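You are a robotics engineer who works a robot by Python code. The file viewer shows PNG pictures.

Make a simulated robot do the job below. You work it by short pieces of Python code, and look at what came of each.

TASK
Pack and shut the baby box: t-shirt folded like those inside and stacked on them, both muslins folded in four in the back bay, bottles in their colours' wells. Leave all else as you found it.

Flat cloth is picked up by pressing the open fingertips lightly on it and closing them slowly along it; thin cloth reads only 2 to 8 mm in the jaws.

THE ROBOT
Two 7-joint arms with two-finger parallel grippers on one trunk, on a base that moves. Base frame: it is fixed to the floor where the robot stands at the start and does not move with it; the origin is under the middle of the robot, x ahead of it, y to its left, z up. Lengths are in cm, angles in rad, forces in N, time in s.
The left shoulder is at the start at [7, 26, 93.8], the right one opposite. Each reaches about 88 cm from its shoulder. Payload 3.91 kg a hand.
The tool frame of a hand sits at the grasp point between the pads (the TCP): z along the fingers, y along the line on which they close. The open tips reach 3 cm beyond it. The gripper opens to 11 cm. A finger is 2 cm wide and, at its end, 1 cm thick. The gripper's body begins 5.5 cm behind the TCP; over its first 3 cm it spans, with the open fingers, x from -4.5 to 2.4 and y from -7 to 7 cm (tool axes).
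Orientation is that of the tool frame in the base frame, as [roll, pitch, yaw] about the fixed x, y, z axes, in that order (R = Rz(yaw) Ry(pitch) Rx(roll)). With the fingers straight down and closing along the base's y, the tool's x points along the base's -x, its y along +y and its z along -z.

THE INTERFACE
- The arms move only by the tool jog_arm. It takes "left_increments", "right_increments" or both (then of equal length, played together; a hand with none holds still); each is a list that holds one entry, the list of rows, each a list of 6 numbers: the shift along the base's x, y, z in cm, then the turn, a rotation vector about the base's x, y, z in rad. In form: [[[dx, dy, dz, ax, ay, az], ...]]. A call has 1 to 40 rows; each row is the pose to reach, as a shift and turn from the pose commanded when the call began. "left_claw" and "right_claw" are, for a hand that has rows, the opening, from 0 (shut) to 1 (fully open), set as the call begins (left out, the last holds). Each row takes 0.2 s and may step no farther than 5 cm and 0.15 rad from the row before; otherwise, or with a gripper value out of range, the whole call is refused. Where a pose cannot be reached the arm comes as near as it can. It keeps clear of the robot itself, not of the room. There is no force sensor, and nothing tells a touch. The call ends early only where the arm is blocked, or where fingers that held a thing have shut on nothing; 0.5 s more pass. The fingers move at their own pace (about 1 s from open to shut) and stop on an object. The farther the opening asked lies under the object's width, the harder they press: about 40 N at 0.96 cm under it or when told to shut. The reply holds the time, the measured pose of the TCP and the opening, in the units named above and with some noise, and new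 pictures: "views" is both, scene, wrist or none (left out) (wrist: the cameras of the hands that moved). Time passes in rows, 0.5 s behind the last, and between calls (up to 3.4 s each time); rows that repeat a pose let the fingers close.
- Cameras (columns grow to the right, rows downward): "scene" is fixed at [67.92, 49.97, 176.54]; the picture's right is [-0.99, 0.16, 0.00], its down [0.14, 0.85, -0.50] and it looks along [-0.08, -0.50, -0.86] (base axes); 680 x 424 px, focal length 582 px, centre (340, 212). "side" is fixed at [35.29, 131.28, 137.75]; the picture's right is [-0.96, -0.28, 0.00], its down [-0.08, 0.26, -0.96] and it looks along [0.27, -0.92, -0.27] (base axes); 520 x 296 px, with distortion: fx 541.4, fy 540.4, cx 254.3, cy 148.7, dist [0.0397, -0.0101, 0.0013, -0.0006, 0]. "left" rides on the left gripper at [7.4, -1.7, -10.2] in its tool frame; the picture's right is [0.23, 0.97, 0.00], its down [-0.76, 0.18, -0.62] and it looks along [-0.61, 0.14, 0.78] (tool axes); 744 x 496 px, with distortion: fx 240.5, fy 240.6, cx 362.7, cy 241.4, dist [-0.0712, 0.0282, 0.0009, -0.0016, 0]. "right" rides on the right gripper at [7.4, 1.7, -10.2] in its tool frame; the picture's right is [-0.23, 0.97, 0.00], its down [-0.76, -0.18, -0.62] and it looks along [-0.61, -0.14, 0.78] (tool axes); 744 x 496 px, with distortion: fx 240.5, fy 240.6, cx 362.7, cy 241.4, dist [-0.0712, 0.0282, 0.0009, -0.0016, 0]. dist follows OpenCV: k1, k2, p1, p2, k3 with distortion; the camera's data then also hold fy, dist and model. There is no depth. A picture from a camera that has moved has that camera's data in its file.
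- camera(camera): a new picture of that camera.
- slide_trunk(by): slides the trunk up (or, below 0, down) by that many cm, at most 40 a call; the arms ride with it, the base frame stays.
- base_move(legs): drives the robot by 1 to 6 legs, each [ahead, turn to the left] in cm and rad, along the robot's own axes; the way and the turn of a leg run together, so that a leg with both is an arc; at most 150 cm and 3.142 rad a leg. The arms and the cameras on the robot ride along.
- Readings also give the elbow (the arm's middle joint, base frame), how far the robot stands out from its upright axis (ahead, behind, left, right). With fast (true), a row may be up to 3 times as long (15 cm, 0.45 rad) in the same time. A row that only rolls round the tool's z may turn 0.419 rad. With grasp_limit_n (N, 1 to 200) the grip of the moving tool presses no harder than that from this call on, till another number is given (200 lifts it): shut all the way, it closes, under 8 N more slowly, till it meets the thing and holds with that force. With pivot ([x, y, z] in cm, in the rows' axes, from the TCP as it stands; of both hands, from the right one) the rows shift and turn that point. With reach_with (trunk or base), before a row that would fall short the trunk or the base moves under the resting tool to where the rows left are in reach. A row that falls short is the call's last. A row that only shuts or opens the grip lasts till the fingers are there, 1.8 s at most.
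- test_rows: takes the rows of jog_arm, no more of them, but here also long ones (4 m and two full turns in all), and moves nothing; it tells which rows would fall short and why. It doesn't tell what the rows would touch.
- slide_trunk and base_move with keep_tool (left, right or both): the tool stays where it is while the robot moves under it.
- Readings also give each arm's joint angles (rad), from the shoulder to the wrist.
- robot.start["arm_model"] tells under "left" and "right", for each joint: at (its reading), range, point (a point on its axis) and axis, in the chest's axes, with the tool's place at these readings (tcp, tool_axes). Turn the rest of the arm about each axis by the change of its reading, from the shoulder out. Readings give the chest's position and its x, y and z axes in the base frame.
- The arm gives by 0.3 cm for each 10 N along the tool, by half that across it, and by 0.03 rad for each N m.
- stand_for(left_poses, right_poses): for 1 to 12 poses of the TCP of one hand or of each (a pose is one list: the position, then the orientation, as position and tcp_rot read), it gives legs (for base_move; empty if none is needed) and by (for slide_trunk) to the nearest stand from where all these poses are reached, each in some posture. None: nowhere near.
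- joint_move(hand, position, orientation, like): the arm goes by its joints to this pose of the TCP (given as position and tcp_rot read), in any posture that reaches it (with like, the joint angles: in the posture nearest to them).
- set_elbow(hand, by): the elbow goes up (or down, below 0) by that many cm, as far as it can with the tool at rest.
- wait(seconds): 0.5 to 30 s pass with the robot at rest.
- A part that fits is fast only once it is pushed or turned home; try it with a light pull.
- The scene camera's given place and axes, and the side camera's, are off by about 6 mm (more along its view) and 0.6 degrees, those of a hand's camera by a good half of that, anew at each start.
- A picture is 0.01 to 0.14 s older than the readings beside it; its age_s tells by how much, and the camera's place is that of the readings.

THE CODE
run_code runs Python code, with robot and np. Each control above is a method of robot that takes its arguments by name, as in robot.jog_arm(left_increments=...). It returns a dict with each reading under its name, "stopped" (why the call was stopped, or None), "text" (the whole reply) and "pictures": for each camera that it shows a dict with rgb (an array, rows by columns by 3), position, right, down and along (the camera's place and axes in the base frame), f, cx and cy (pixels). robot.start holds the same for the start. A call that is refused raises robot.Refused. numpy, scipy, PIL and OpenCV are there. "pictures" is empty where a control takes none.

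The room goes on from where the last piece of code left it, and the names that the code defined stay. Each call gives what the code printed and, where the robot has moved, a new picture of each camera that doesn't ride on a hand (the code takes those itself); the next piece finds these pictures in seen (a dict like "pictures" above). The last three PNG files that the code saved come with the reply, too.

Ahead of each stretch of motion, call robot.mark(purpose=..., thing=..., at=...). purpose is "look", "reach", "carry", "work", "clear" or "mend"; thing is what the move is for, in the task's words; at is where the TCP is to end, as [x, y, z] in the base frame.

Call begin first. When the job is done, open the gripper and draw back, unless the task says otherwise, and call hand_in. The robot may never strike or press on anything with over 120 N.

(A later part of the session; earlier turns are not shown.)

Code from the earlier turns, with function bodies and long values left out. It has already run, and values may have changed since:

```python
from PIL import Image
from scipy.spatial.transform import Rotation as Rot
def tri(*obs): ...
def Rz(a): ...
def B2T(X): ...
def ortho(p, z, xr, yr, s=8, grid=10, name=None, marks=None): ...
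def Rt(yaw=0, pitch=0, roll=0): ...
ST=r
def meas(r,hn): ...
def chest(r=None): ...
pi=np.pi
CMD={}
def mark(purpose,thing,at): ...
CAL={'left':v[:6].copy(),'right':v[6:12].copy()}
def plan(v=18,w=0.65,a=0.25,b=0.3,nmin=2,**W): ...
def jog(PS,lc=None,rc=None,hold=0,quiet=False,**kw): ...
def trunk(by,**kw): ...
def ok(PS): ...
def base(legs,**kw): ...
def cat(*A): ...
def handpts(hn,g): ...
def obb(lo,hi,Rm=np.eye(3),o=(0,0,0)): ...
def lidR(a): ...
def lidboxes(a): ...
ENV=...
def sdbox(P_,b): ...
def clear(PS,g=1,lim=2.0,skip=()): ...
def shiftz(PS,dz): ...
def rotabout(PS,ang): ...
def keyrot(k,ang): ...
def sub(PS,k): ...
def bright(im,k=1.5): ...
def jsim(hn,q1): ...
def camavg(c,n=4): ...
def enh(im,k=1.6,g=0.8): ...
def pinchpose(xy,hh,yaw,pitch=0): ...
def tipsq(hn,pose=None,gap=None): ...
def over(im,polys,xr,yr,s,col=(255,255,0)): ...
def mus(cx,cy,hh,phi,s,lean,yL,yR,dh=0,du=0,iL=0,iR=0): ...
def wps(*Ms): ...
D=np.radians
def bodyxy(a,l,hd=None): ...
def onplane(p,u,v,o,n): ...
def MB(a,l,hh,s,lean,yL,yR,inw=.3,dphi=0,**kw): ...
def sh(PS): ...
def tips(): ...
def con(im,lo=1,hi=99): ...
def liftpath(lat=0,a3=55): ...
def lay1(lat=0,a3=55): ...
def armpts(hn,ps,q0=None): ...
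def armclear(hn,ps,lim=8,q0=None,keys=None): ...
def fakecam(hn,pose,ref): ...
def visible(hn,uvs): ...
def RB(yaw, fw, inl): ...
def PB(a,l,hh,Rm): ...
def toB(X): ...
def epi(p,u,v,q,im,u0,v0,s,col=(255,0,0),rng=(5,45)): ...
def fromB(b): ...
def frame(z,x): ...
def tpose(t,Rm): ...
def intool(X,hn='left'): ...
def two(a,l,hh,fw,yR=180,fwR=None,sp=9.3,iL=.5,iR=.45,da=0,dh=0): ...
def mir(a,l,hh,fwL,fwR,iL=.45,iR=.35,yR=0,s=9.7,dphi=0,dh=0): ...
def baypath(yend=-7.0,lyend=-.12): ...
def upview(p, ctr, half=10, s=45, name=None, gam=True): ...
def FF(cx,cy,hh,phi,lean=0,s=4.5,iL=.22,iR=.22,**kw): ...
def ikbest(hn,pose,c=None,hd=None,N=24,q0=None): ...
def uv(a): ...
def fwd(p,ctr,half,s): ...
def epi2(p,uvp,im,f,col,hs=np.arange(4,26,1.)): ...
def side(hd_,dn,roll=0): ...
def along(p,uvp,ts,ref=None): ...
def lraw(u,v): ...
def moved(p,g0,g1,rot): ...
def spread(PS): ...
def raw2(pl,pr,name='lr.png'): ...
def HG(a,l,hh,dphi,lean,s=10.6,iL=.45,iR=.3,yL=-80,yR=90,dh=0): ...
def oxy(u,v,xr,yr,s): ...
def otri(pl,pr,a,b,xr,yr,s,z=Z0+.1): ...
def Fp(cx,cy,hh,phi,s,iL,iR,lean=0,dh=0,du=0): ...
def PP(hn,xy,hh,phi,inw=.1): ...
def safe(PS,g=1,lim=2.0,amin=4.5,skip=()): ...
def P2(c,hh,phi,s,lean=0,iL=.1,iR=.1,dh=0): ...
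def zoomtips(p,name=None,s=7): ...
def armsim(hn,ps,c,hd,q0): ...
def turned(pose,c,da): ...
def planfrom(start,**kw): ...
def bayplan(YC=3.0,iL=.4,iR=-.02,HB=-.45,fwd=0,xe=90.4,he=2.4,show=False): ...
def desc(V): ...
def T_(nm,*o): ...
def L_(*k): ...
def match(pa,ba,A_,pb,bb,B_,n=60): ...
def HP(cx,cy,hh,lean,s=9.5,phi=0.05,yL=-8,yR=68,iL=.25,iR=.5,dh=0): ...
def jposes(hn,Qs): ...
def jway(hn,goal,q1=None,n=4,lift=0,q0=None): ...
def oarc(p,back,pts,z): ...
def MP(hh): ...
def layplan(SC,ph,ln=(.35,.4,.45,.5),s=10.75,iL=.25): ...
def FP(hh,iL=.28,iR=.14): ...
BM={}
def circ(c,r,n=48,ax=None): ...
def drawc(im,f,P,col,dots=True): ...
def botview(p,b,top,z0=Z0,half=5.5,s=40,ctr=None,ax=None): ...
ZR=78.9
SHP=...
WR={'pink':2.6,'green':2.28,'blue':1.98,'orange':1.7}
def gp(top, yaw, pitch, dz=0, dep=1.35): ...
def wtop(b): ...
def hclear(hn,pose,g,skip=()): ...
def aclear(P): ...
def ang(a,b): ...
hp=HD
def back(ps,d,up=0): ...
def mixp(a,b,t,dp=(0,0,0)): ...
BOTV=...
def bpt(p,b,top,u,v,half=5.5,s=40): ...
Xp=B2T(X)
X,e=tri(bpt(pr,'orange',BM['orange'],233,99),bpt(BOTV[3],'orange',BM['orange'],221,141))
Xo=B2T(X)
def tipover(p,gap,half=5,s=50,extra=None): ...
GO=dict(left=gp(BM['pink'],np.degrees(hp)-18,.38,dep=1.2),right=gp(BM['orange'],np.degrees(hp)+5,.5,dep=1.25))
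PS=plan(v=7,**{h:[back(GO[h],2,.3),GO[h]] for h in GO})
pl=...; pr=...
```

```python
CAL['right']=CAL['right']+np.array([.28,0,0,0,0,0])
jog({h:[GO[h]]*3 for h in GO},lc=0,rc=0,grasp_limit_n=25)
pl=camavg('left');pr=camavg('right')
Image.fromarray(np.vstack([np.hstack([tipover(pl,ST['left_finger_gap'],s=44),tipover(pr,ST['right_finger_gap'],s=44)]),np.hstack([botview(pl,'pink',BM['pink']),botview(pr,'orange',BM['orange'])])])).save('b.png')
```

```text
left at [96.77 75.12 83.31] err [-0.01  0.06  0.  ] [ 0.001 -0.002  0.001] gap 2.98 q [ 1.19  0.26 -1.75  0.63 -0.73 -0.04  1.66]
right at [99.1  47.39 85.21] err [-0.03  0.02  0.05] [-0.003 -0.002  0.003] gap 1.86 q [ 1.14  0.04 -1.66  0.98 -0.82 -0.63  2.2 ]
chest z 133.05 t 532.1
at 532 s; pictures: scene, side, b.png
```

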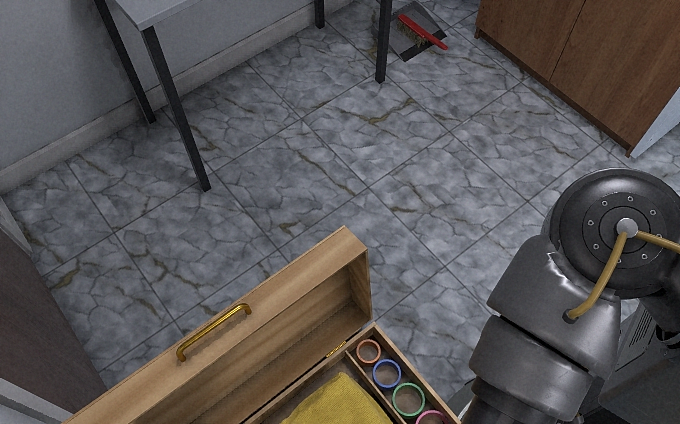

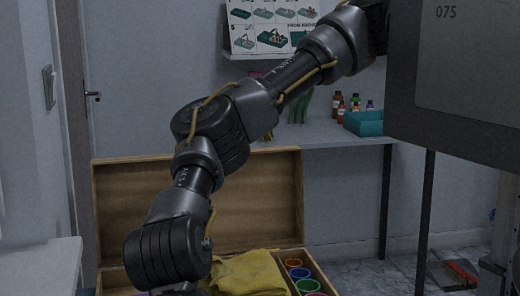

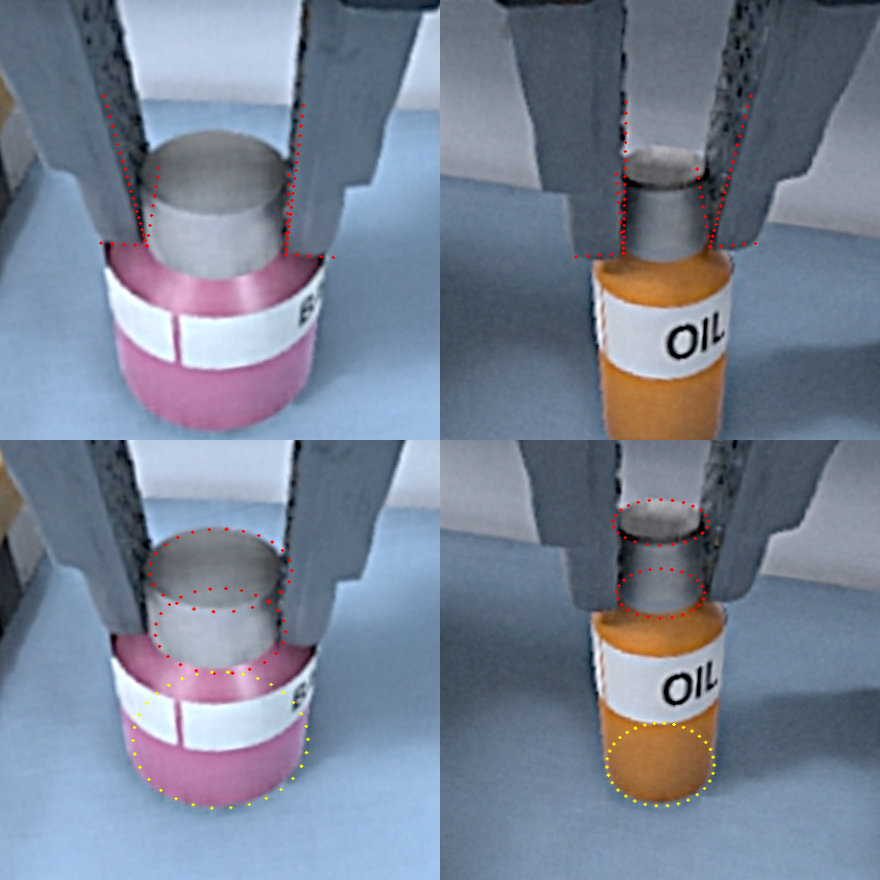

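```python
HELD={}
def hold(hn,b,top):
    P,R=meas(ST,hn);t=R.T@(np.array(top)-P);t[1]=0;HELD[hn]=dict(b=b,t=t,a=R.T@[0,0,1.],pitch=np.arccos(-R[2,2]));print(HELD[hn])
hold('left','pink',BM['pink']);hold('right','orange',BM['orange']);REF=dict(left=pl,right=pr)
def bp(hn,top,yaw):
    # tool pose that has the held bottle upright with its cap top at top
    Hh=HELD[hn];R=Rt(D(yaw),Hh['pitch']);a=R@Hh['a'];v=np.cross(a,[0,0,1.]);R=Rot.from_rotvec(v).as_matrix()@R
    return (np.array(top,float)-R@Hh['t'],R)
def body(c,hd,a,l,z): return np.r_[c[:2]+a*uv(hd)+l*uv(hd+pi/2),z]
def basepath(c,hd,legs,n=8):
    c=np.array(c,float);C=[c.copy()];Hs=[hd]
    for L_,a in legs:
        for i in range(n):
            c[:2]+=L_/n*uv(hd+a/n/2);hd+=a/n;C.append(c.copy());Hs.append(hd)
    return np.array(C),np.array(Hs)
def ride(pose,c,hd,C,Hs): return [(C[i]+Rz(Hs[i]-hd)@(pose[0]-c),Rz(Hs[i]-hd)@pose[1]) for i in range(len(C))]
def botclear(PS,skip=()):
    for hn,ps in PS.items():
        if hn not in HELD: continue
        Hh=HELD[hn];S=SHP[Hh['b']];best=(99,)
        for i,(p,R) in enumerate(ps):
            top=p+R@Hh['t'];a=R@Hh['a'];X=np.vstack([circ(top-a*z,S['r'],12) for z in (2.5,S['H'])])
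            for k,b in ENV.items():
                if k in skip: continue
                d=sdbox(X,b).min()
                if d<best[0]: best=(round(float(d),1),k,i+1)
        print('  bottle',hn,best)
OLDB={k:ENV.pop(k) for k in ('pink','orange')}
c0,hd0=chest();legs=[[0,-.75],[-15,-.33]];C,Hs=basepath(c0,hd0,legs);print(C[-1],Hs[-1])
CA=dict(left=bp('left',body(c0,hd0,48.5,7,94),np.degrees(hd0)-55),right=bp('right',body(c0,hd0,52,-9,96),np.degrees(hd0)-4))
up=lambda ps,z,dx=0:(ps[0]+[dx,0,z],ps[1])
PS=plan(v=17,w=.6,left=[up(CMD['left'],3,-.3),mixp(CMD['left'],CA['left'],.4,(-1.5,1,4.5)),CA['left']],right=[up(CMD['right'],3,-.3),mixp(CMD['right'],CA['right'],.4,(-1,0,3)),CA['right']])
print(safe(PS,3,lim=3));botclear(PS)
SW={h:ride(CA[h],c0,hd0,C,Hs) for h in CA};clear(SW,3,lim=7);botclear(SW)
for h in SW:
    q=armsim(h,PS[h],c0,hd0,ST[h+'_joint angles']);q=armsim(h,SW[h],C,Hs,q)
    b=HELD[h]['b'];y=-105 if h=='left' else -48
    seq=planfrom({h:SW[h][-1]},**{h:[bp(h,wtop(b)+[0,0,7],y),bp(h,wtop(b),y)]})
    armsim(h,seq[h],C[-1],Hs[-1],q);clear(seq,3)
```

```text
{'b': 'pink', 't': array([-0.2222996 ,  0.        ,  1.80271242]), 'a': array([-0.37277706,  0.00147786, -0.92791976]), 'pitch': np.float64(0.382003156986003)}
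{'b': 'orange', 't': array([-0.30025875,  0.        ,  1.79490961]), 'a': array([-0.48030288, -0.00315112, -0.87709704]), 'pitch': np.float64(0.5010117850330901)}
[ 24.31734398  38.65964947 133.05      ] -0.768
16 OK
clear: {}
  left arm clear (9.0, 'sill', 1) q [ 1.29  0.44 -1.64  1.92 -1.11 -0.47  1.94]
  right arm clear (8.0, 'sill', 1) q [ 1.23  0.32 -1.52  1.85 -1.47 -0.8   3.  ]
True
  bottle left (4.5, 'table2', 2)
  bottle right (6.0, 'sill', 5)
clear: {'hands': (8.1, 17.0)}
  bottle left (4.4, 'shirt', 16)
  bottle right (4.3, 'shirt', 14)
  left clear (9.0, 'sill', 1, 15) err 0.00 margin 0.35 q [ 1.29  0.44 -1.64  1.92 -1.11 -0.47  1.94] elbow [ 63.7  80.2 123.1]
  left clear (13.3, 'wall', 9, 5) err 0.00 margin 0.36 q [ 1.32  0.44 -1.69  1.92 -1.07 -0.46  1.95] elbow [ 81.3  38.1 124. ]
  left clear (9.5, 'shirt', 5, 15) err 0.00 margin 0.42 q [ 1.09  0.33 -1.72  1.6  -0.84 -0.49  1.53] elbow [ 77.3  36.9 115.6]
clear: {('left', 'boxF'): (0.8, 5.0, (-0.6, -1.8, 2.6)), ('left', 'shirt'): (1.3, 5.0, (0.6, 2.4, -1.0)), ('left', 'div1'): (1.5, 5.0, (0.6, 1.8, 2.6))}
  right clear (8.0, 'sill', 1, 15) err 3.13 margin 0.00 q [ 1.23  0.32 -1.52  1.85 -1.47 -0.8   3.  ] elbow [ 87.1   9.7 120.7]
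  right clear (9.0, 'handle', 6, 5) err 3.13 margin 0.00 q [ 1.23  0.32 -1.52  1.85 -1.47 -0.8   3.  ] elbow [ 30.  -15.5 120.7]
  right clear (6.1, 'lid near', 7, 13) err 2.35 margin 0.00 q [ 1.04  0.21 -1.5   1.34 -1.05 -0.93  2.48] elbow [ 31.4 -10.9 114.1]
clear: {}
at 532 s; pictures: scene, side
```

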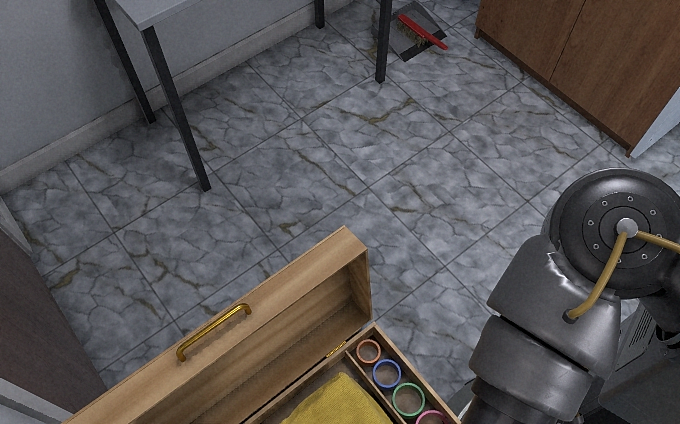

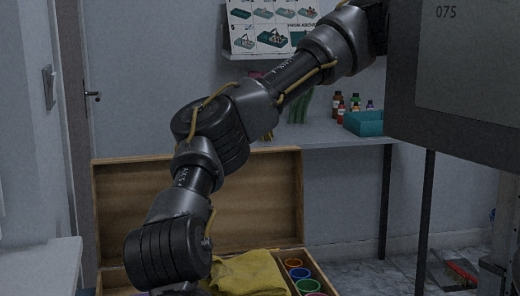

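```python
dzt=5;c1=c0+[0,0,dzt];C,Hs=basepath(c1,hd0,legs)
st={h:up(CMD[h],dzt) for h in CMD}
for yr_ in (10,20,30):
  CA=dict(left=bp('left',body(c0,hd0,48.5,7,93),np.degrees(hd0)-55),right=bp('right',body(c0,hd0,54,-9,95),np.degrees(hd0)+yr_))
  PS=planfrom(st,v=17,w=.6,left=[mixp(st['left'],CA['left'],.4,(-1.5,1,2.5)),CA['left']],right=[mixp(st['right'],CA['right'],.4,(-1,0,1.5)),CA['right']])
  SW={h:ride(CA[h],c1,hd0,C,Hs) for h in CA};clear(SW,3,lim=7);botclear(SW);botclear(PS)
  for h in (SW if yr_==10 else ['right']):
    q=armsim(h,PS[h],c1,hd0,ST[h+'_joint angles']);q=armsim(h,SW[h],C,Hs,q)
    b=HELD[h]['b'];y=-105 if h=='left' else -45
    seq=planfrom({h:SW[h][-1]},**{h:[bp(h,wtop(b)+[0,0,4.5],y),bp(h,wtop(b),y)]})
    armsim(h,seq[h],C[-1],Hs[-1],q);clear(seq,3)
```

```text
clear: {('right', 'lid top'): (5.9, 15.0, (-2.4, -5.0, -5.7)), ('right', 'lid near'): (5.7, 15.0, (-2.4, -5.0, -5.7))}
  bottle left (3.4, 'shirt', 16)
  bottle right (3.3, 'shirt', 14)
  bottle left (5.3, 'table2', 1)
  bottle right (4.9, 'sill', 1)
  left clear (11.5, 'sill', 1, 15) err 0.00 margin 0.46 q [ 1.14  0.44 -1.62  1.79 -1.01 -0.54  1.75] elbow [ 62.   79.6 123.1]
  left clear (15.3, 'wall', 9, 5) err 0.00 margin 0.44 q [ 1.12  0.44 -1.59  1.79 -1.03 -0.54  1.74] elbow [ 79.7  39.8 122.6]
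  left clear (9.5, 'shirt', 5, 15) err 0.00 margin 0.47 q [ 0.94  0.32 -1.63  1.45 -0.77 -0.5   1.33] elbow [ 75.   38.2 116.2]
clear: {('left', 'boxF'): (0.8, 5.0, (-0.6, -1.8, 2.6)), ('left', 'shirt'): (1.3, 5.0, (0.6, 2.4, -1.0)), ('left', 'div1'): (1.5, 5.0, (0.6, 1.8, 2.6))}
  right clear (10.6, 'sill', 1, 15) err 0.00 margin 0.13 q [ 1.02  0.34 -1.38  1.73 -1.34 -0.96  2.55] elbow [ 84.3   8.1 119.4]
  right clear (9.5, 'lid near', 15, 15) err 0.00 margin 0.14 q [ 1.09  0.34 -1.49  1.74 -1.28 -0.91  2.59] elbow [ 28.  -14.6 121.4]
  right clear (6.2, 'lid near', 6, 15) err 0.00 margin 0.23 q [ 0.92  0.22 -1.46  1.24 -0.78 -0.93  2.13] elbow [ 29.3  -9.4 115.4]
clear: {('right', 'lid hingewall'): (2.0, 6.0, (-0.6, -1.8, 2.6))}
clear: {('right', 'lid top'): (5.2, 15.0, (-2.4, -5.0, -5.7)), ('right', 'lid near'): (5.0, 16.0, (-2.4, -5.0, -5.7))}
  bottle left (3.4, 'shirt', 16)
  bottle right (3.3, 'shirt', 14)
  bottle left (5.3, 'table2', 1)
  bottle right (4.9, 'sill', 1)
  right clear (10.6, 'sill', 1, 15) err 0.00 margin 0.29 q [ 1.03  0.41 -1.4   1.76 -1.18 -0.88  2.26] elbow [ 84.6   5.6 119.9]
  right clear (8.3, 'lid top', 14, 15) err 0.00 margin 0.29 q [ 1.05  0.41 -1.44  1.76 -1.16 -0.87  2.28] elbow [ 25.4 -15.5 120.5]
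  right clear (6.2, 'lid near', 6, 15) err 0.00 margin 0.32 q [ 0.89  0.22 -1.41  1.24 -0.77 -0.96  2.08] elbow [ 28.9  -9.1 114.7]
clear: {('right', 'lid hingewall'): (2.0, 6.0, (-0.6, -1.8, 2.6))}
clear: {('right', 'lid top'): (4.6, 16.0, (-2.4, -5.0, -5.7)), ('right', 'lid near'): (4.4, 16.0, (-2.4, -5.0, -5.7))}
  bottle left (3.4, 'shirt', 16)
  bottle right (3.3, 'shirt', 14)
  bottle left (5.3, 'table2', 1)
  bottle right (4.9, 'sill', 1)
  right clear (10.6, 'sill', 1, 15) err 0.00 margin 0.41 q [ 1.05  0.46 -1.44  1.77 -1.05 -0.77  2.02] elbow [ 84.9   3.7 120.9]
  right clear (7.1, 'lid top', 14, 15) err 0.00 margin 0.41 q [ 1.04  0.46 -1.43  1.77 -1.06 -0.77  2.02] elbow [ 23.6 -16.3 120.6]
  right clear (6.2, 'lid near', 9, 15) err 0.00 margin 0.41 q [ 0.85  0.22 -1.35  1.25 -0.76 -0.99  2.02] elbow [ 28.3  -8.7 113.9]
clear: {('right', 'lid hingewall'): (2.0, 9.0, (-0.6, -1.8, 2.6))}
at 532 s; pictures: none, as the robot has not moved
```

```python
mark('carry','orange and pink bottles',bp('right',wtop('orange'),-45)[0])
trunk(dzt)
CA=dict(left=bp('left',body(c0,hd0,48.5,8,93.5),np.degrees(hd0)-55),right=bp('right',body(c0,hd0,53,-8,95.5),np.degrees(hd0)+18))
PS=plan(v=17,w=.6,left=[mixp(CMD['left'],CA['left'],.4,(-1.5,1,2.5)),CA['left']],right=[mixp(CMD['right'],CA['right'],.4,(-1,0,1.5)),CA['right']])
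botclear(PS)
if safe(PS,3,lim=3): jog(PS)
pl=camavg('left');pr=camavg('right')
def heldview(p,hn,half=5.5,s=40):
    P,R=p['tool'];Hh=HELD[hn];return botview(p,Hh['b'],P+R@Hh['t'],half=half,s=s,ax=R@Hh['a'])
def otherview(p,hn,half=5.5,s=40):
    P,R=meas(ST,hn);Hh=HELD[hn];return botview(p,Hh['b'],P+R@Hh['t'],half=half,s=s,ax=R@Hh['a'])
Image.fromarray(np.vstack([np.hstack([heldview(pl,'left'),heldview(pr,'right')]),np.hstack([otherview(pr,'left'),otherview(pl,'right')])])).save('b.png')
```

```text
bottle left (5.2, 'table2', 1)
  bottle right (4.9, 'sill', 1)
12 OK
clear: {}
  left arm clear (11.5, 'sill', 1) q [ 1.17  0.46 -1.64  1.82 -1.   -0.52  1.76]
  right arm clear (10.6, 'sill', 1) q [ 1.05  0.36 -1.42  1.79 -1.27 -0.9   2.42]
left at [79.58 53.25 95.16] err [-0.03  0.03  0.07] [-0.001 -0.004 -0.001] gap 2.98 q [ 1.27  0.44 -1.82  1.83 -0.88 -0.48  1.81]
right at [88.62 38.18 97.04] err [ 0.02 -0.01  0.11] [ 0.001  0.007 -0.005] gap 1.86 q [ 1.17  0.36 -1.61  1.8  -1.17 -0.83  2.5 ]
chest z 138.05 t 536.1
at 536 s; pictures: scene, side, b.png
```

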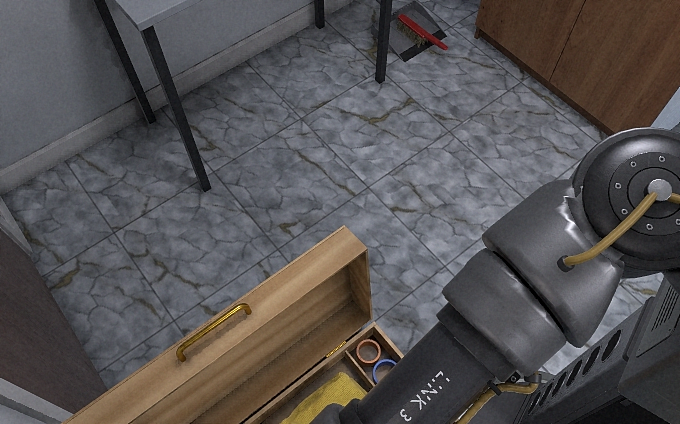

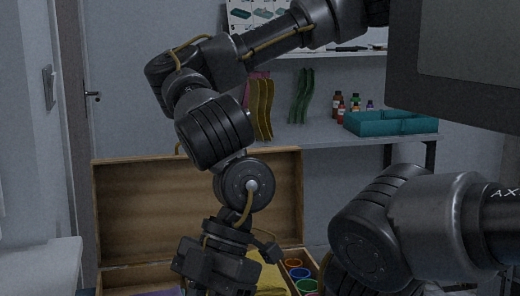

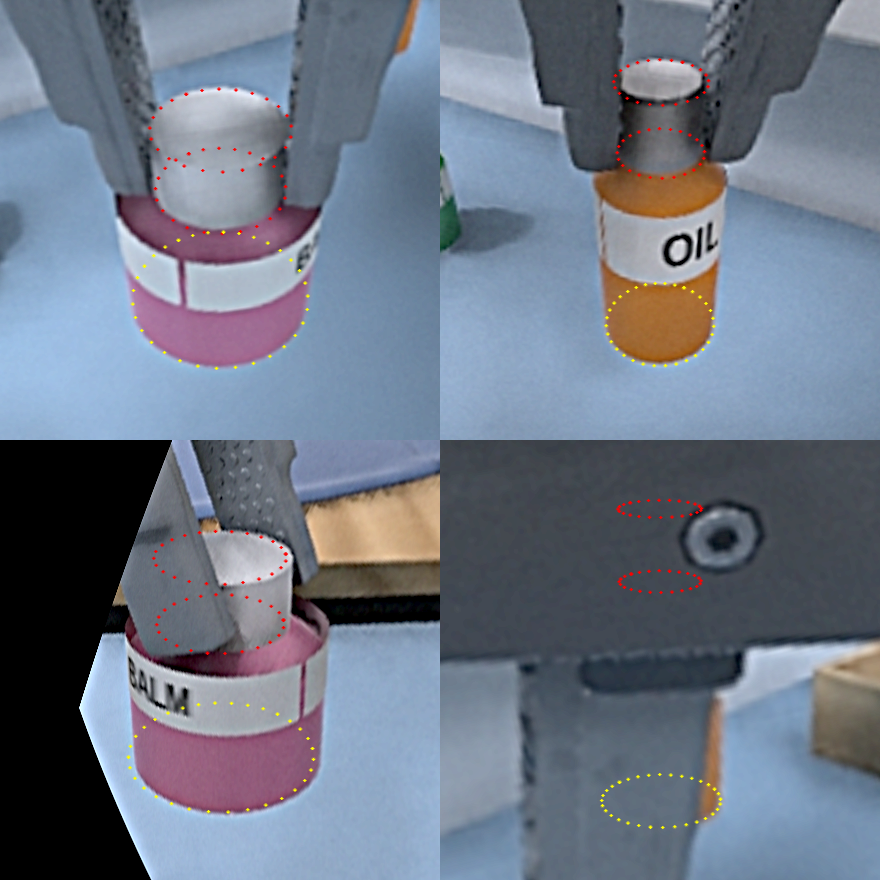

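```python
BOTV+=[pl,pr]
c1,hd1=chest();C,Hs=basepath(c1,hd1,legs);SW={h:ride(CMD[h],c1,hd1,C,Hs) for h in CMD};clear(SW,3,lim=7);botclear(SW)
base(legs);HD=chest()[1];print(chest())
pl=camavg('left');pr=camavg('right');raw2(pl,pr)
Image.fromarray(np.vstack([enh(ortho(p,ZR,(56,68),(-13,13),s=36,grid=2),1.6,.7) for p in (pl,pr)])).save('w.png')
```

```text
clear: {('right', 'lid top'): (6.7, 15.0, (-2.4, -5.0, -5.7)), ('right', 'lid near'): (6.6, 15.0, (-2.4, -5.0, -5.7))}
  bottle left (3.9, 'shirt', 17)
  bottle right (3.8, 'shirt', 14)
left T[64.6 11.1 95.1] rot[-3.14  0.38  1.9 ] gap 2.98
right T[55.3 -3.8 97. ] rot[ 3.14  0.5  -3.12] gap 1.86
base T[24.4 38.7] hd -0.782 chest z 138.1 t 540.2 | stopped: None
qL [1.271, 0.443, -1.813, 1.829, -0.878, -0.478, 1.81] qR [1.164, 0.368, -1.606, 1.806, -1.157, -0.845, 2.496]
(array([ 24.47708245,  38.71437633, 138.05      ]), -0.782)
at 540 s; pictures: scene, side, lr.png, w.png
```

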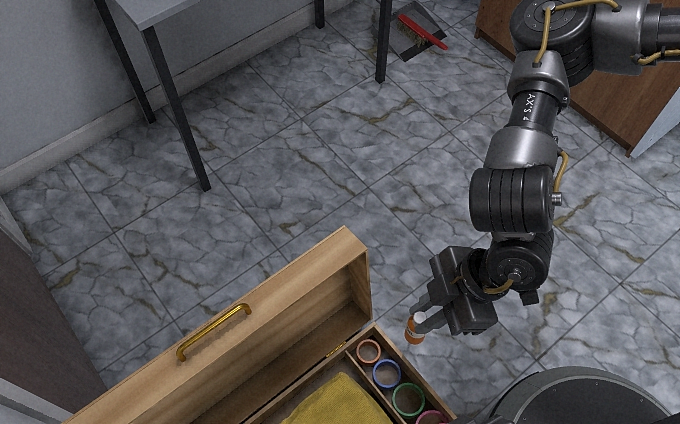

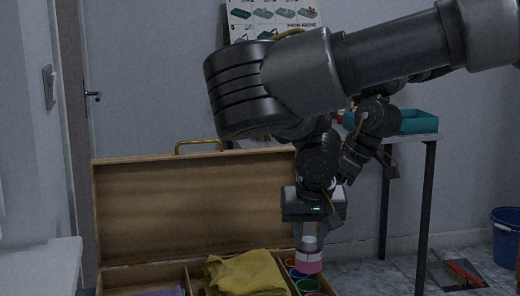

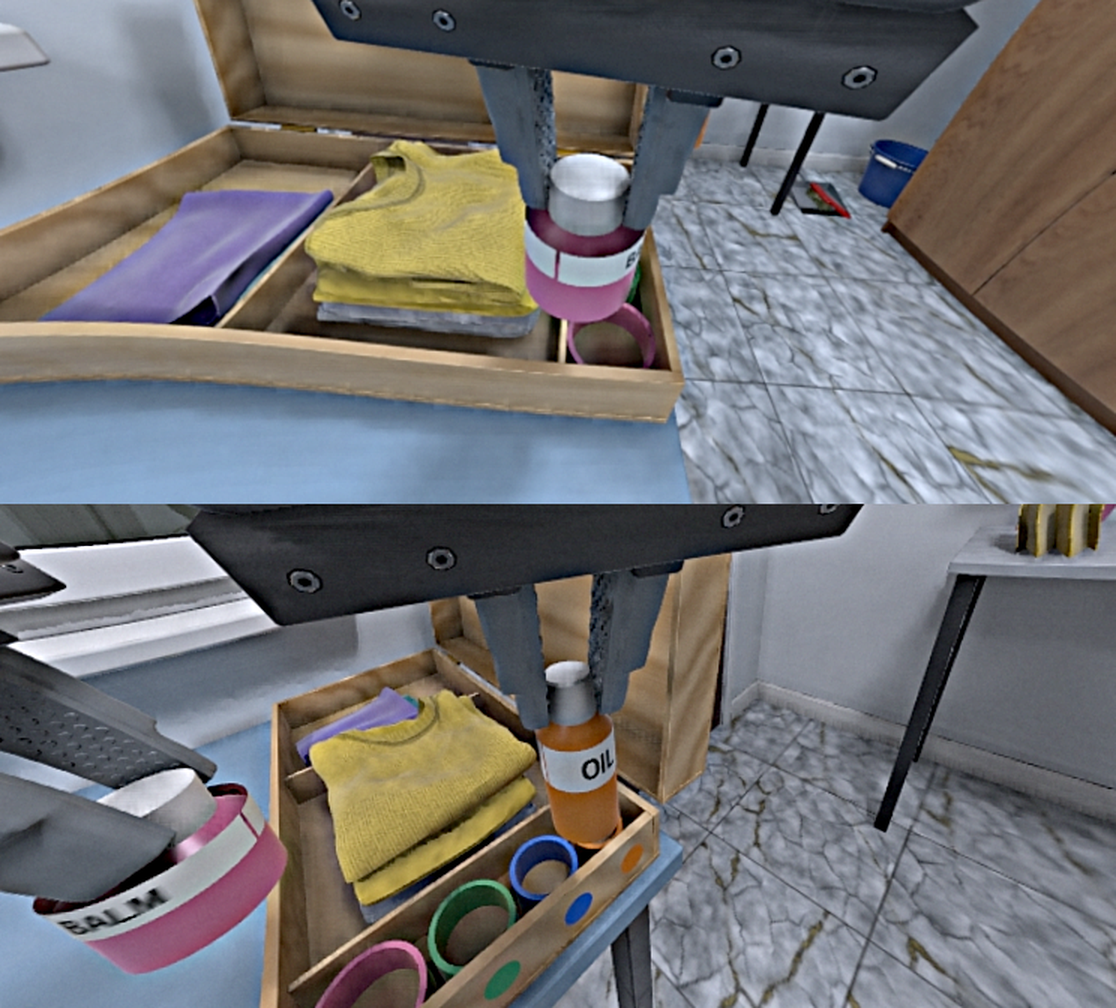

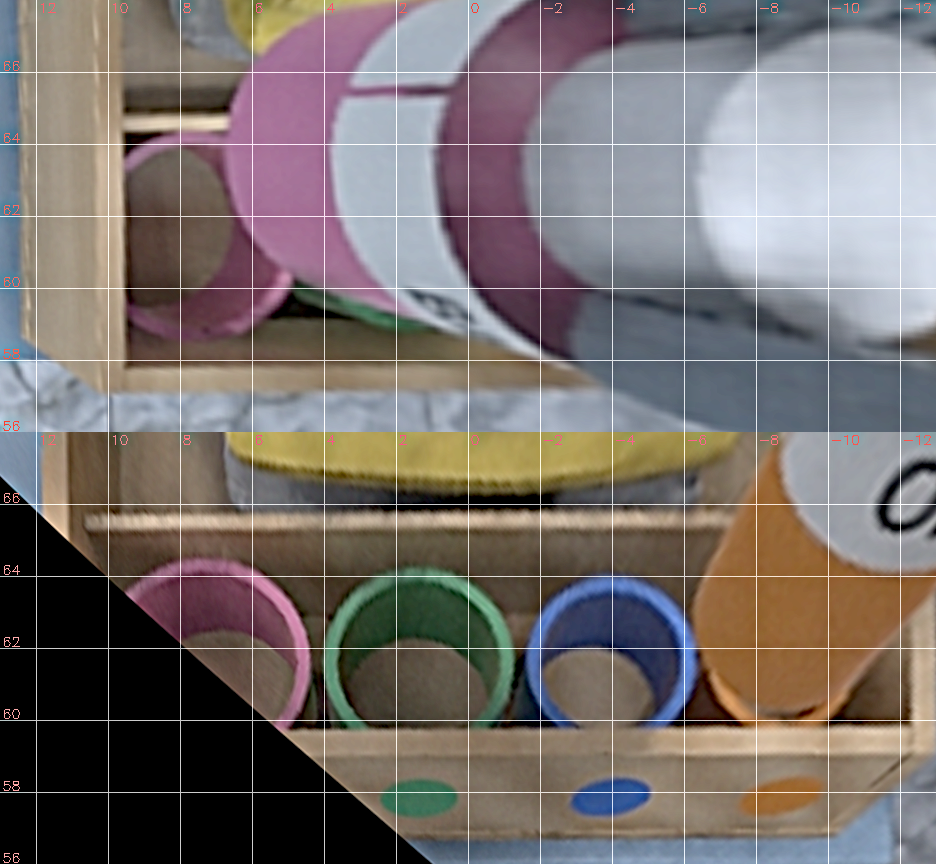

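```python
WV=[pl,pr]
WELL={'pink':np.array([61.55,7.4]),'green':np.array([61.6,1.43]),'blue':np.array([61.63,-3.9]),'orange':np.array([61.66,-8.65])}
YW=dict(left=-105,right=-45)
def wp(hn,dz,dx=0,dy=0): return bp(hn,wtop(HELD[hn]['b'])+[dx,dy,dz],YW[hn])
PS=plan(v=11,w=.5,left=[wp('left',7.5,.2,.3),wp('left',3.4)],right=[wp('right',7.5,-.4,.3),wp('right',3.4)])
botclear(PS)
if safe(PS,3,lim=3.5):
    jog(PS);pl=camavg('left');pr=camavg('right');WV+=[pl,pr]
def wellview(p,hn,half=4.5,s=55,b=None):
    Hh=HELD[hn];b=Hh['b'];S=SHP[b];P,R=meas(ST,hn);a=R@Hh['a'];bot=P+R@Hh['t']-a*S['H'];w=np.r_[WELL[b],ZR]
    ctr=w+[0,0,.8];im=np.ascontiguousarray(upview(p,ctr,half,s)[0]);f=fwd(p,ctr,half,s)
    drawc(im,f,circ(bot,S['r'],40,a),(255,255,0));drawc(im,f,circ(w,WR[b],48),(255,255,255));drawc(im,f,circ(w,WR[b]+.36,48),(255,0,0));return im
Image.fromarray(np.vstack([np.hstack([wellview(pl,'left'),wellview(pr,'right')]),np.hstack([wellview(pr,'left'),wellview(camavg('scene'),'right')])])).save('b.png')
```

```text
bottle left (0.3, 'boxF', 8)
  bottle right (0.4, 'boxR', 7)
8 OK
clear: {('left', 'shirt'): (2.3, 8.0, (0.6, 1.8, 2.6)), ('right', 'lid near'): (2.5, 8.0, (-2.4, -5.0, -5.7))}
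  left arm clear (12.6, 'shirt', 8) q [ 1.05  0.34 -1.71  1.57 -0.8  -0.5   1.49]
  right arm clear (6.5, 'lid near', 8) q [ 0.96  0.22 -1.43  1.31 -0.94 -0.95  2.25]
left at [61.73  8.28 87.5 ] err [-0.05  0.03  0.06] [-0.003 -0.004 -0.001] gap 2.98 q [ 1.14  0.31 -1.87  1.58 -0.71 -0.45  1.57]
right at [60.84 -7.82 89.39] err [-0.03  0.03  0.06] [0.003 0.    0.004] gap 1.86 q [ 1.08  0.2  -1.65  1.32 -0.93 -0.83  2.44]
chest z 138.13 t 542.3
at 542 s; pictures: scene, side, b.png
```

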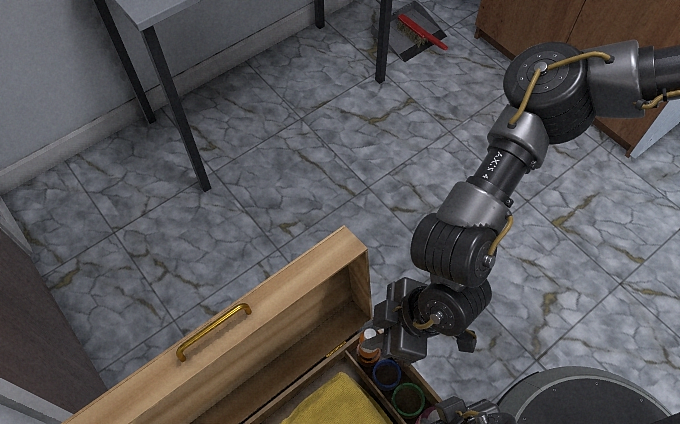

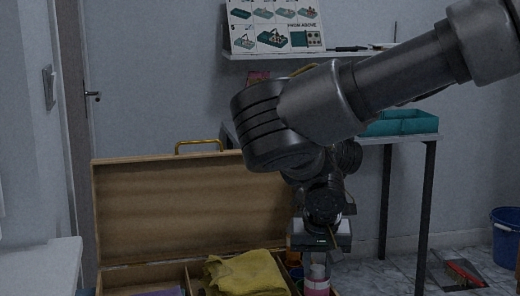

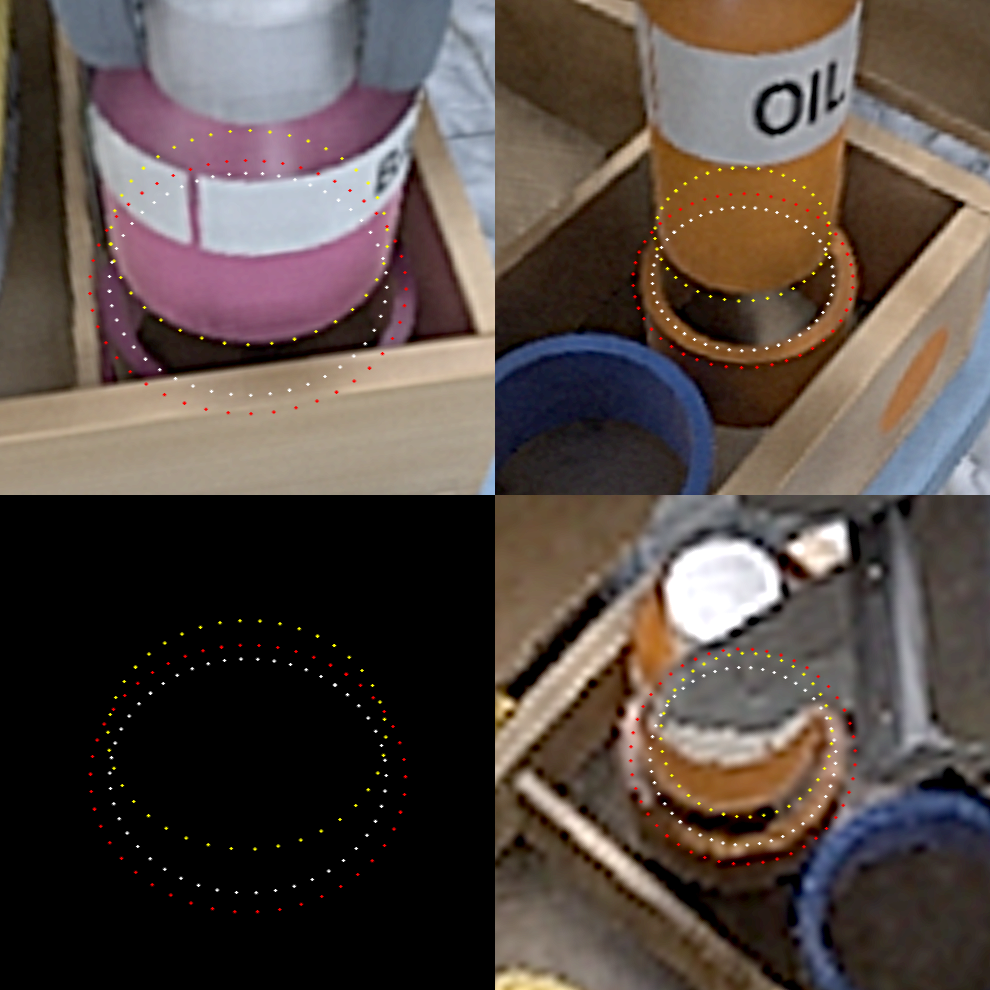

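```python
def wellortho(p,hn,z=None,half=3.6,s=68):
    Hh=HELD[hn];b=Hh['b'];S=SHP[b];P,R=meas(ST,hn);a=R@Hh['a'];bot=P+R@Hh['t']-a*S['H'];w=WELL[b]
    xr=(w[0]-half,w[0]+half);yr=(w[1]-half,w[1]+half);out=[]
    for zz,cs in ((ZR,[(w,WR[b],(255,255,255)),(w,WR[b]+.33,(255,0,0))]),(bot[2],[(bot[:2],S['r'],(255,255,0))])):
        im=np.ascontiguousarray(enh(ortho(p,zz,xr,yr,s=s,grid=0),1.5,.6));f=lambda x:((yr[1]-x[1])*s,(xr[1]-x[0])*s)
        for c_,r_,col in cs: drawc(im,f,circ(np.r_[c_,0],r_,40),col)
        out.append(im)
    print(hn,'bottom',bot.round(2),'axis',a.round(3),'well',w);return np.hstack(out)
pl=camavg('left',8);pr=camavg('right',8)
Image.fromarray(np.vstack([wellortho(pl,'left'),wellortho(pr,'right')])).save('b.png')
```

```text
left bottom [61.53  7.41 80.26] axis [-0.004  0.003  1.   ] well [61.55  7.4 ]
right bottom [61.63 -8.6  80.26] axis [ 0.    -0.003  1.   ] well [61.66 -8.65]
at 542 s; pictures: b.png
```

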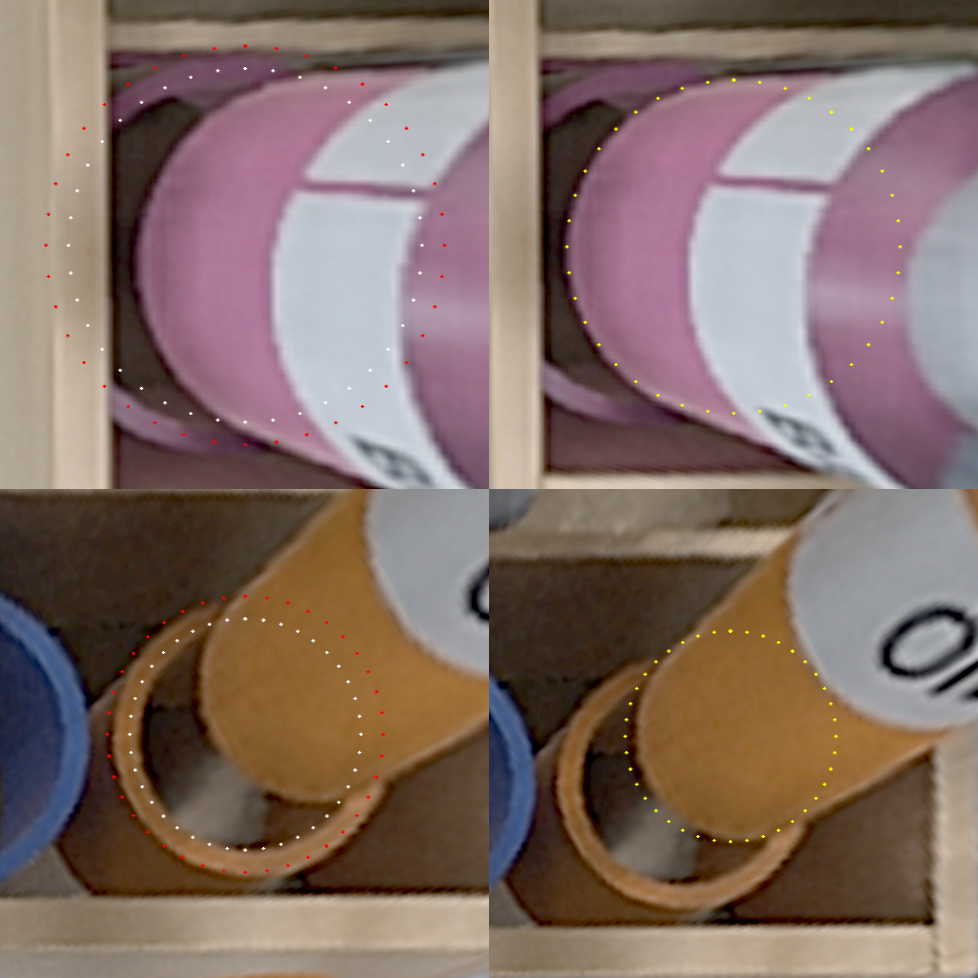

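```python
OFF=dict(left=(-.13,.02),right=(-.03,-.08))
PS=plan(v=4,**{h:[wp(h,2.7,*OFF[h]),wp(h,1.4,*OFF[h])] for h in OFF})
jog(PS);pl=camavg('left');pr=camavg('right')
WELL['pink']=np.array([61.38,7.45]);WELL['orange']=np.array([61.63,-8.74]);OFF=dict(left=(.04,-.03),right=(0,.01))
Image.fromarray(np.vstack([np.hstack([wellview(pl,'left',s=48),wellview(pr,'right',s=48)]),np.hstack([heldview(pl,'left',5.4),heldview(pr,'right',5.4)])])).save('b.png')
```

```text
left at [61.6   8.35 85.47] err [-0.04  0.08  0.03] [-0.001 -0.004  0.001] gap 2.98 q [ 1.1   0.3  -1.88  1.52 -0.67 -0.45  1.53]
right at [60.81 -7.9  87.36] err [-0.03  0.03  0.03] [0.003 0.003 0.003] gap 1.86 q [ 1.06  0.19 -1.67  1.26 -0.85 -0.82  2.38]
chest z 138.13 t 543.5
at 544 s; pictures: scene, side, b.png
```

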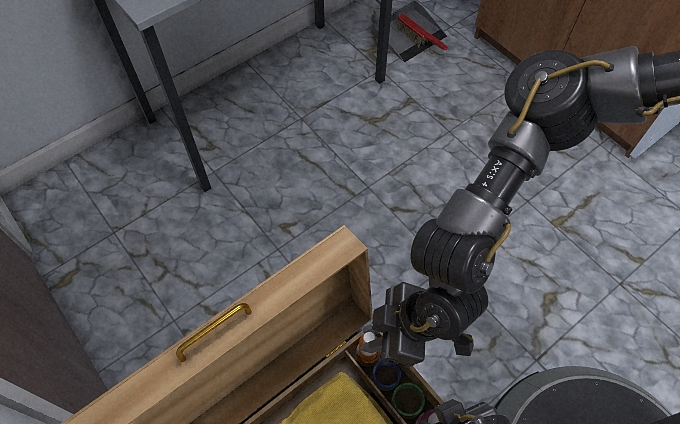

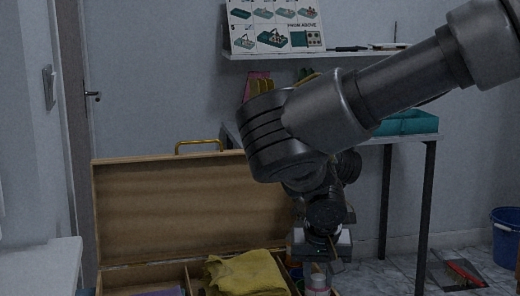

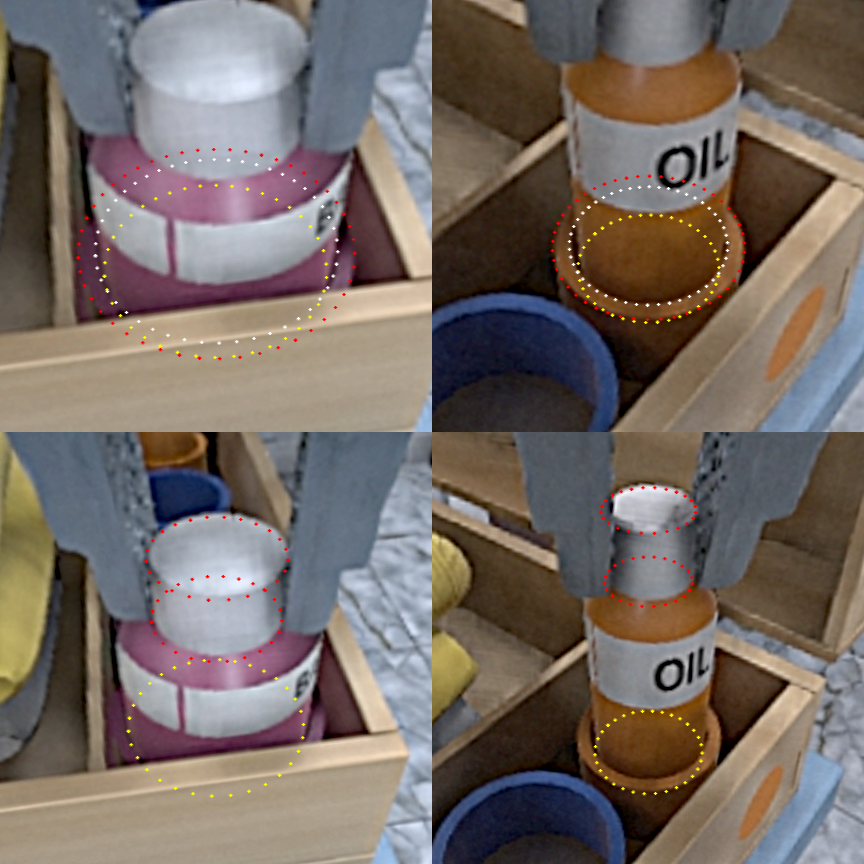

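```python
PS=plan(v=3,**{h:[wp(h,-.15,*OFF[h])] for h in OFF})
jog(PS);pl=camavg('left');pr=camavg('right')
Image.fromarray(np.hstack([heldview(pl,'left',5.4),heldview(pr,'right',5.4)])).save('b.png')
```

```text
left at [61.61  8.33 83.94] err [-0.04  0.07  0.05] [ 0.    -0.004  0.001] gap 2.98 q [ 1.08  0.29 -1.89  1.48 -0.64 -0.44  1.49]
right at [60.77 -7.82 85.83] err [-0.07  0.11  0.05] [0.001 0.001 0.003] gap 1.86 q [ 1.04  0.18 -1.7   1.23 -0.79 -0.81  2.34]
chest z 138.13 t 544.7
at 545 s; pictures: scene, side, b.png
```

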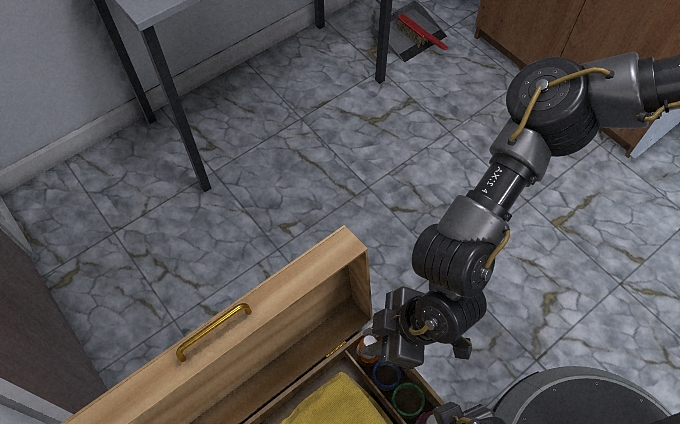

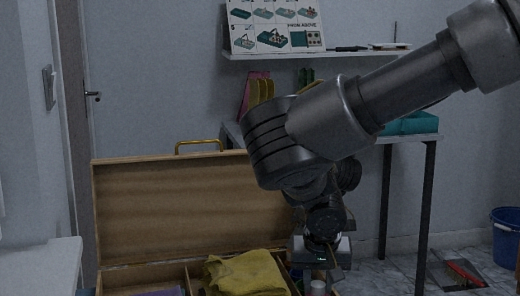

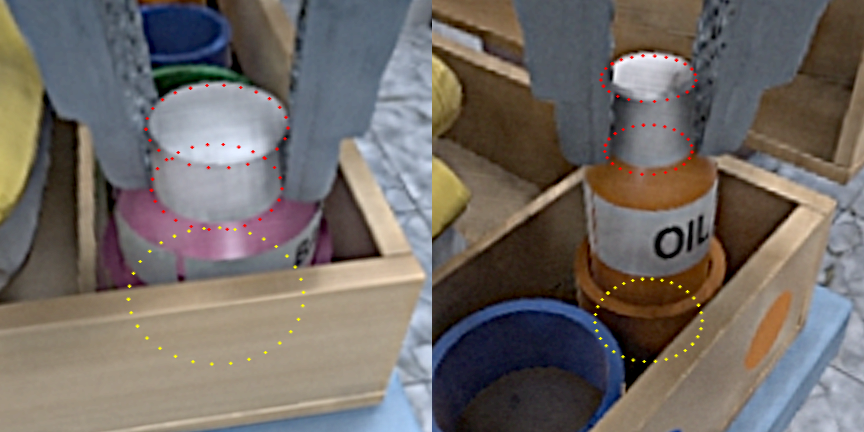

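```python
ZF=76.75
def boxof(c,r,z0,z1): return (np.array([c[0]-r,c[1]-r,z0]),np.array([c[0]+r,c[1]+r,z1]),np.eye(3),np.zeros(3))
c0,hd0=chest()
leg2=[[12,1.4]];C,Hs=basepath(c0,hd0,leg2,12);cp,hp=C[-1],Hs[-1];print(cp,hp)
for hn,b,pit,y in (('right','green',.45,0),('right','green',.45,15),('left','blue',.35,-30),('left','blue',.35,-50)):
    ps=gp(BM[b],np.degrees(hp)+y,pit);m,q,P=ikbest(hn,ps,cp,hp,N=12)
    print('pick',b,round(hp,2),pit,y,m,hclear(hn,ps,5,[b,'bluecap']),aclear(P),q,P[3].round(0))
C2,H2=basepath(cp,hp,[[-12,-1.43]],12);cw,hw=C2[-1],H2[-1];print(cw,hw)
for pit,y in ((.45,-45),(.45,-35),(.45,-20)):
    ps=gp(wtop('green'),y,pit);m,q,P=ikbest('right',ps,cw,hw,N=12)
    print('R gr',round(hw,2),pit,y,m,hclear('right',ps,3.8),aclear(P),q,P[3].round(0))
for pit,y in ((.35,-80),(.35,-95),(.35,-110)):
    ps=gp(wtop('blue'),y,pit);m,q,P=ikbest('left',ps,cw,hw,N=12)
    print('L bl',pit,y,m,hclear('left',ps,3.5),aclear(P),q,P[3].round(0))
```

```text
[ 35.4030051   37.87958009 138.13      ] 0.6179999999999999
pick green 0.62 0.45 0 0.75 (5.2, 'sill') (9.0, 'green') [ 0.78  0.35 -1.1   1.15 -0.72 -0.85  1.66] [ 84.  28. 113.]
pick green 0.62 0.45 15 0.76 (4.0, 'sill') (7.8, 'sill') [ 0.87  0.41 -1.29  1.16 -0.71 -0.62  1.57] [ 86.  27. 116.]
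pick blue 0.62 0.35 -30 0.47 (3.0, 'table2') (9.4, 'bluecap') [ 0.7   0.46 -1.17  1.57 -1.   -0.83  1.61] [ 37.  89. 112.]
pick blue 0.62 0.35 -50 0.52 (2.9, 'table2') (9.4, 'bluecap') [ 0.8   0.51 -1.31  1.54 -0.94 -0.6   1.32] [ 38.  91. 115.]
[ 24.44487791  38.94586475 138.13      ] -0.8119999999999999
R gr -0.81 0.45 -45 0.46 (1.8, 'boxF') (12.0, 'shirt') [ 0.63  0.06 -1.14  1.3  -0.67 -1.25  1.75] [ 27.  -1. 108.]
R gr -0.81 0.45 -35 0.5 (1.9, 'boxF') (12.3, 'boxF') [ 0.68  0.1  -1.2   1.33 -0.73 -1.13  1.71] [ 27.  -3. 109.]
R gr -0.81 0.45 -20 0.56 (2.2, 'boxF') (11.2, 'lid near') [ 0.76  0.16 -1.3   1.34 -0.77 -0.94  1.61] [ 27.  -5. 111.]
L bl 0.35 -80 0.42 (1.8, 'shirt') (10.9, 'lid near') [ 0.76  0.02 -1.03  1.06 -0.9  -0.91  1.28] [ 65.  31. 112.]
L bl 0.35 -95 0.45 (1.9, 'shirt') (11.0, 'shirt') [ 0.85  0.05 -1.17  1.02 -0.95 -0.69  1.17] [ 68.  30. 114.]
L bl 0.35 -110 0.45 (1.8, 'shirt') (10.8, 'shirt') [ 0.93  0.05 -1.29  0.95 -0.97 -0.48  1.  ] [ 69.  28. 116.]
at 545 s; pictures: none, as the robot has not moved
```

```python
mark('clear','orange and pink bottles',body(c0,hd0,52,-10,95))
cur=dict(CMD);jog({h:[cur[h]]*2 for h in cur},lc=3.9,rc=3.0,quiet=True)
HELD={}
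ENV['pinkW']=boxof(WELL['pink'],1.6,76,82.5);ENV['orangeW']=boxof(WELL['orange'],1.05,76,84.5)
RT=dict(left=tpose(body(c0,hd0,48.5,11,91),Rt(hd0+D(-45),.35)),right=tpose(body(c0,hd0,53,-9,92),Rt(hd0+D(12),.45)))
PS=plan(v=13,w=.6,left=[up(cur['left'],2.5),up(cur['left'],5.5,.3),RT['left']],right=[back(cur['right'],1.5,1.2),back(cur['right'],3,3),RT['right']])
if safe(PS,dict(left=3.9,right=3),lim=2): jog(PS)
SW={h:ride(CMD[h],c0,hd0,C,Hs) for h in CMD};clear(SW,4,lim=7)
for h in SW: armsim(h,SW[h],C,Hs,ST[h+'_joint angles'])
pl=camavg('left');pr=camavg('right');raw2(pl,pr);WV+=[pl,pr]
Image.fromarray(np.vstack([enh(ortho(p,ZR,(56,68),(-13,13),s=36,grid=2),1.6,.7) for p in (pl,pr)])).save('w.png')
```

```text
8 OK
clear: {('left', 'boxF'): (0.8, 1.0, (0.6, -2.3, 2.6)), ('left', 'div1'): (2.0, 1.0, (0.6, 2.3, 2.6)), ('left', 'shirt'): (1.4, 1.0, (0.6, 2.4, 1.0)), ('left', 'pinkW'): (0.1, 1.0, (0.6, -2.3, 2.6)), ('right', 'orangeW'): (0.2, 1.0, (-0.6, -1.8, 2.6))}
  left arm clear (10.1, 'shirt', 1) q [ 1.14  0.5  -1.65  1.83 -1.02 -0.58  1.91]
  right arm clear (6.2, 'lid near', 1) q [ 0.99  0.34 -1.37  1.71 -1.31 -0.93  2.47]
left at [66.48 13.43 93.87] err [-0.07 -0.01  0.05] [ 0.003 -0.     0.001] gap 3.87 q [ 1.23  0.48 -1.79  1.84 -0.93 -0.55  1.96]
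right at [54.48 -4.17 94.73] err [-0.07  0.07  0.03] [ 0.003 -0.001  0.001] gap 2.94 q [ 1.12  0.35 -1.58  1.74 -1.21 -0.84  2.57]
chest z 137.98 t 547.7
clear: {('left', 'bluecap'): (5.8, 13.0, (0.6, 2.4, 2.6)), ('right', 'lid near'): (6.4, 1.0, (-0.6, -2.4, 2.6))}
  left clear (17.4, 'bluecap', 13, 15) err 0.00 margin 0.44 q [ 1.14  0.5  -1.64  1.83 -1.02 -0.58  1.9 ] elbow [ 42.6  93.9 123.4]
  right clear (11.5, 'lid top', 1, 15) err 0.00 margin 0.23 q [ 1.07  0.35 -1.51  1.72 -1.24 -0.87  2.53] elbow [ 88.2  31.3 120.7]
at 548 s; pictures: scene, side, lr.png, w.png
```

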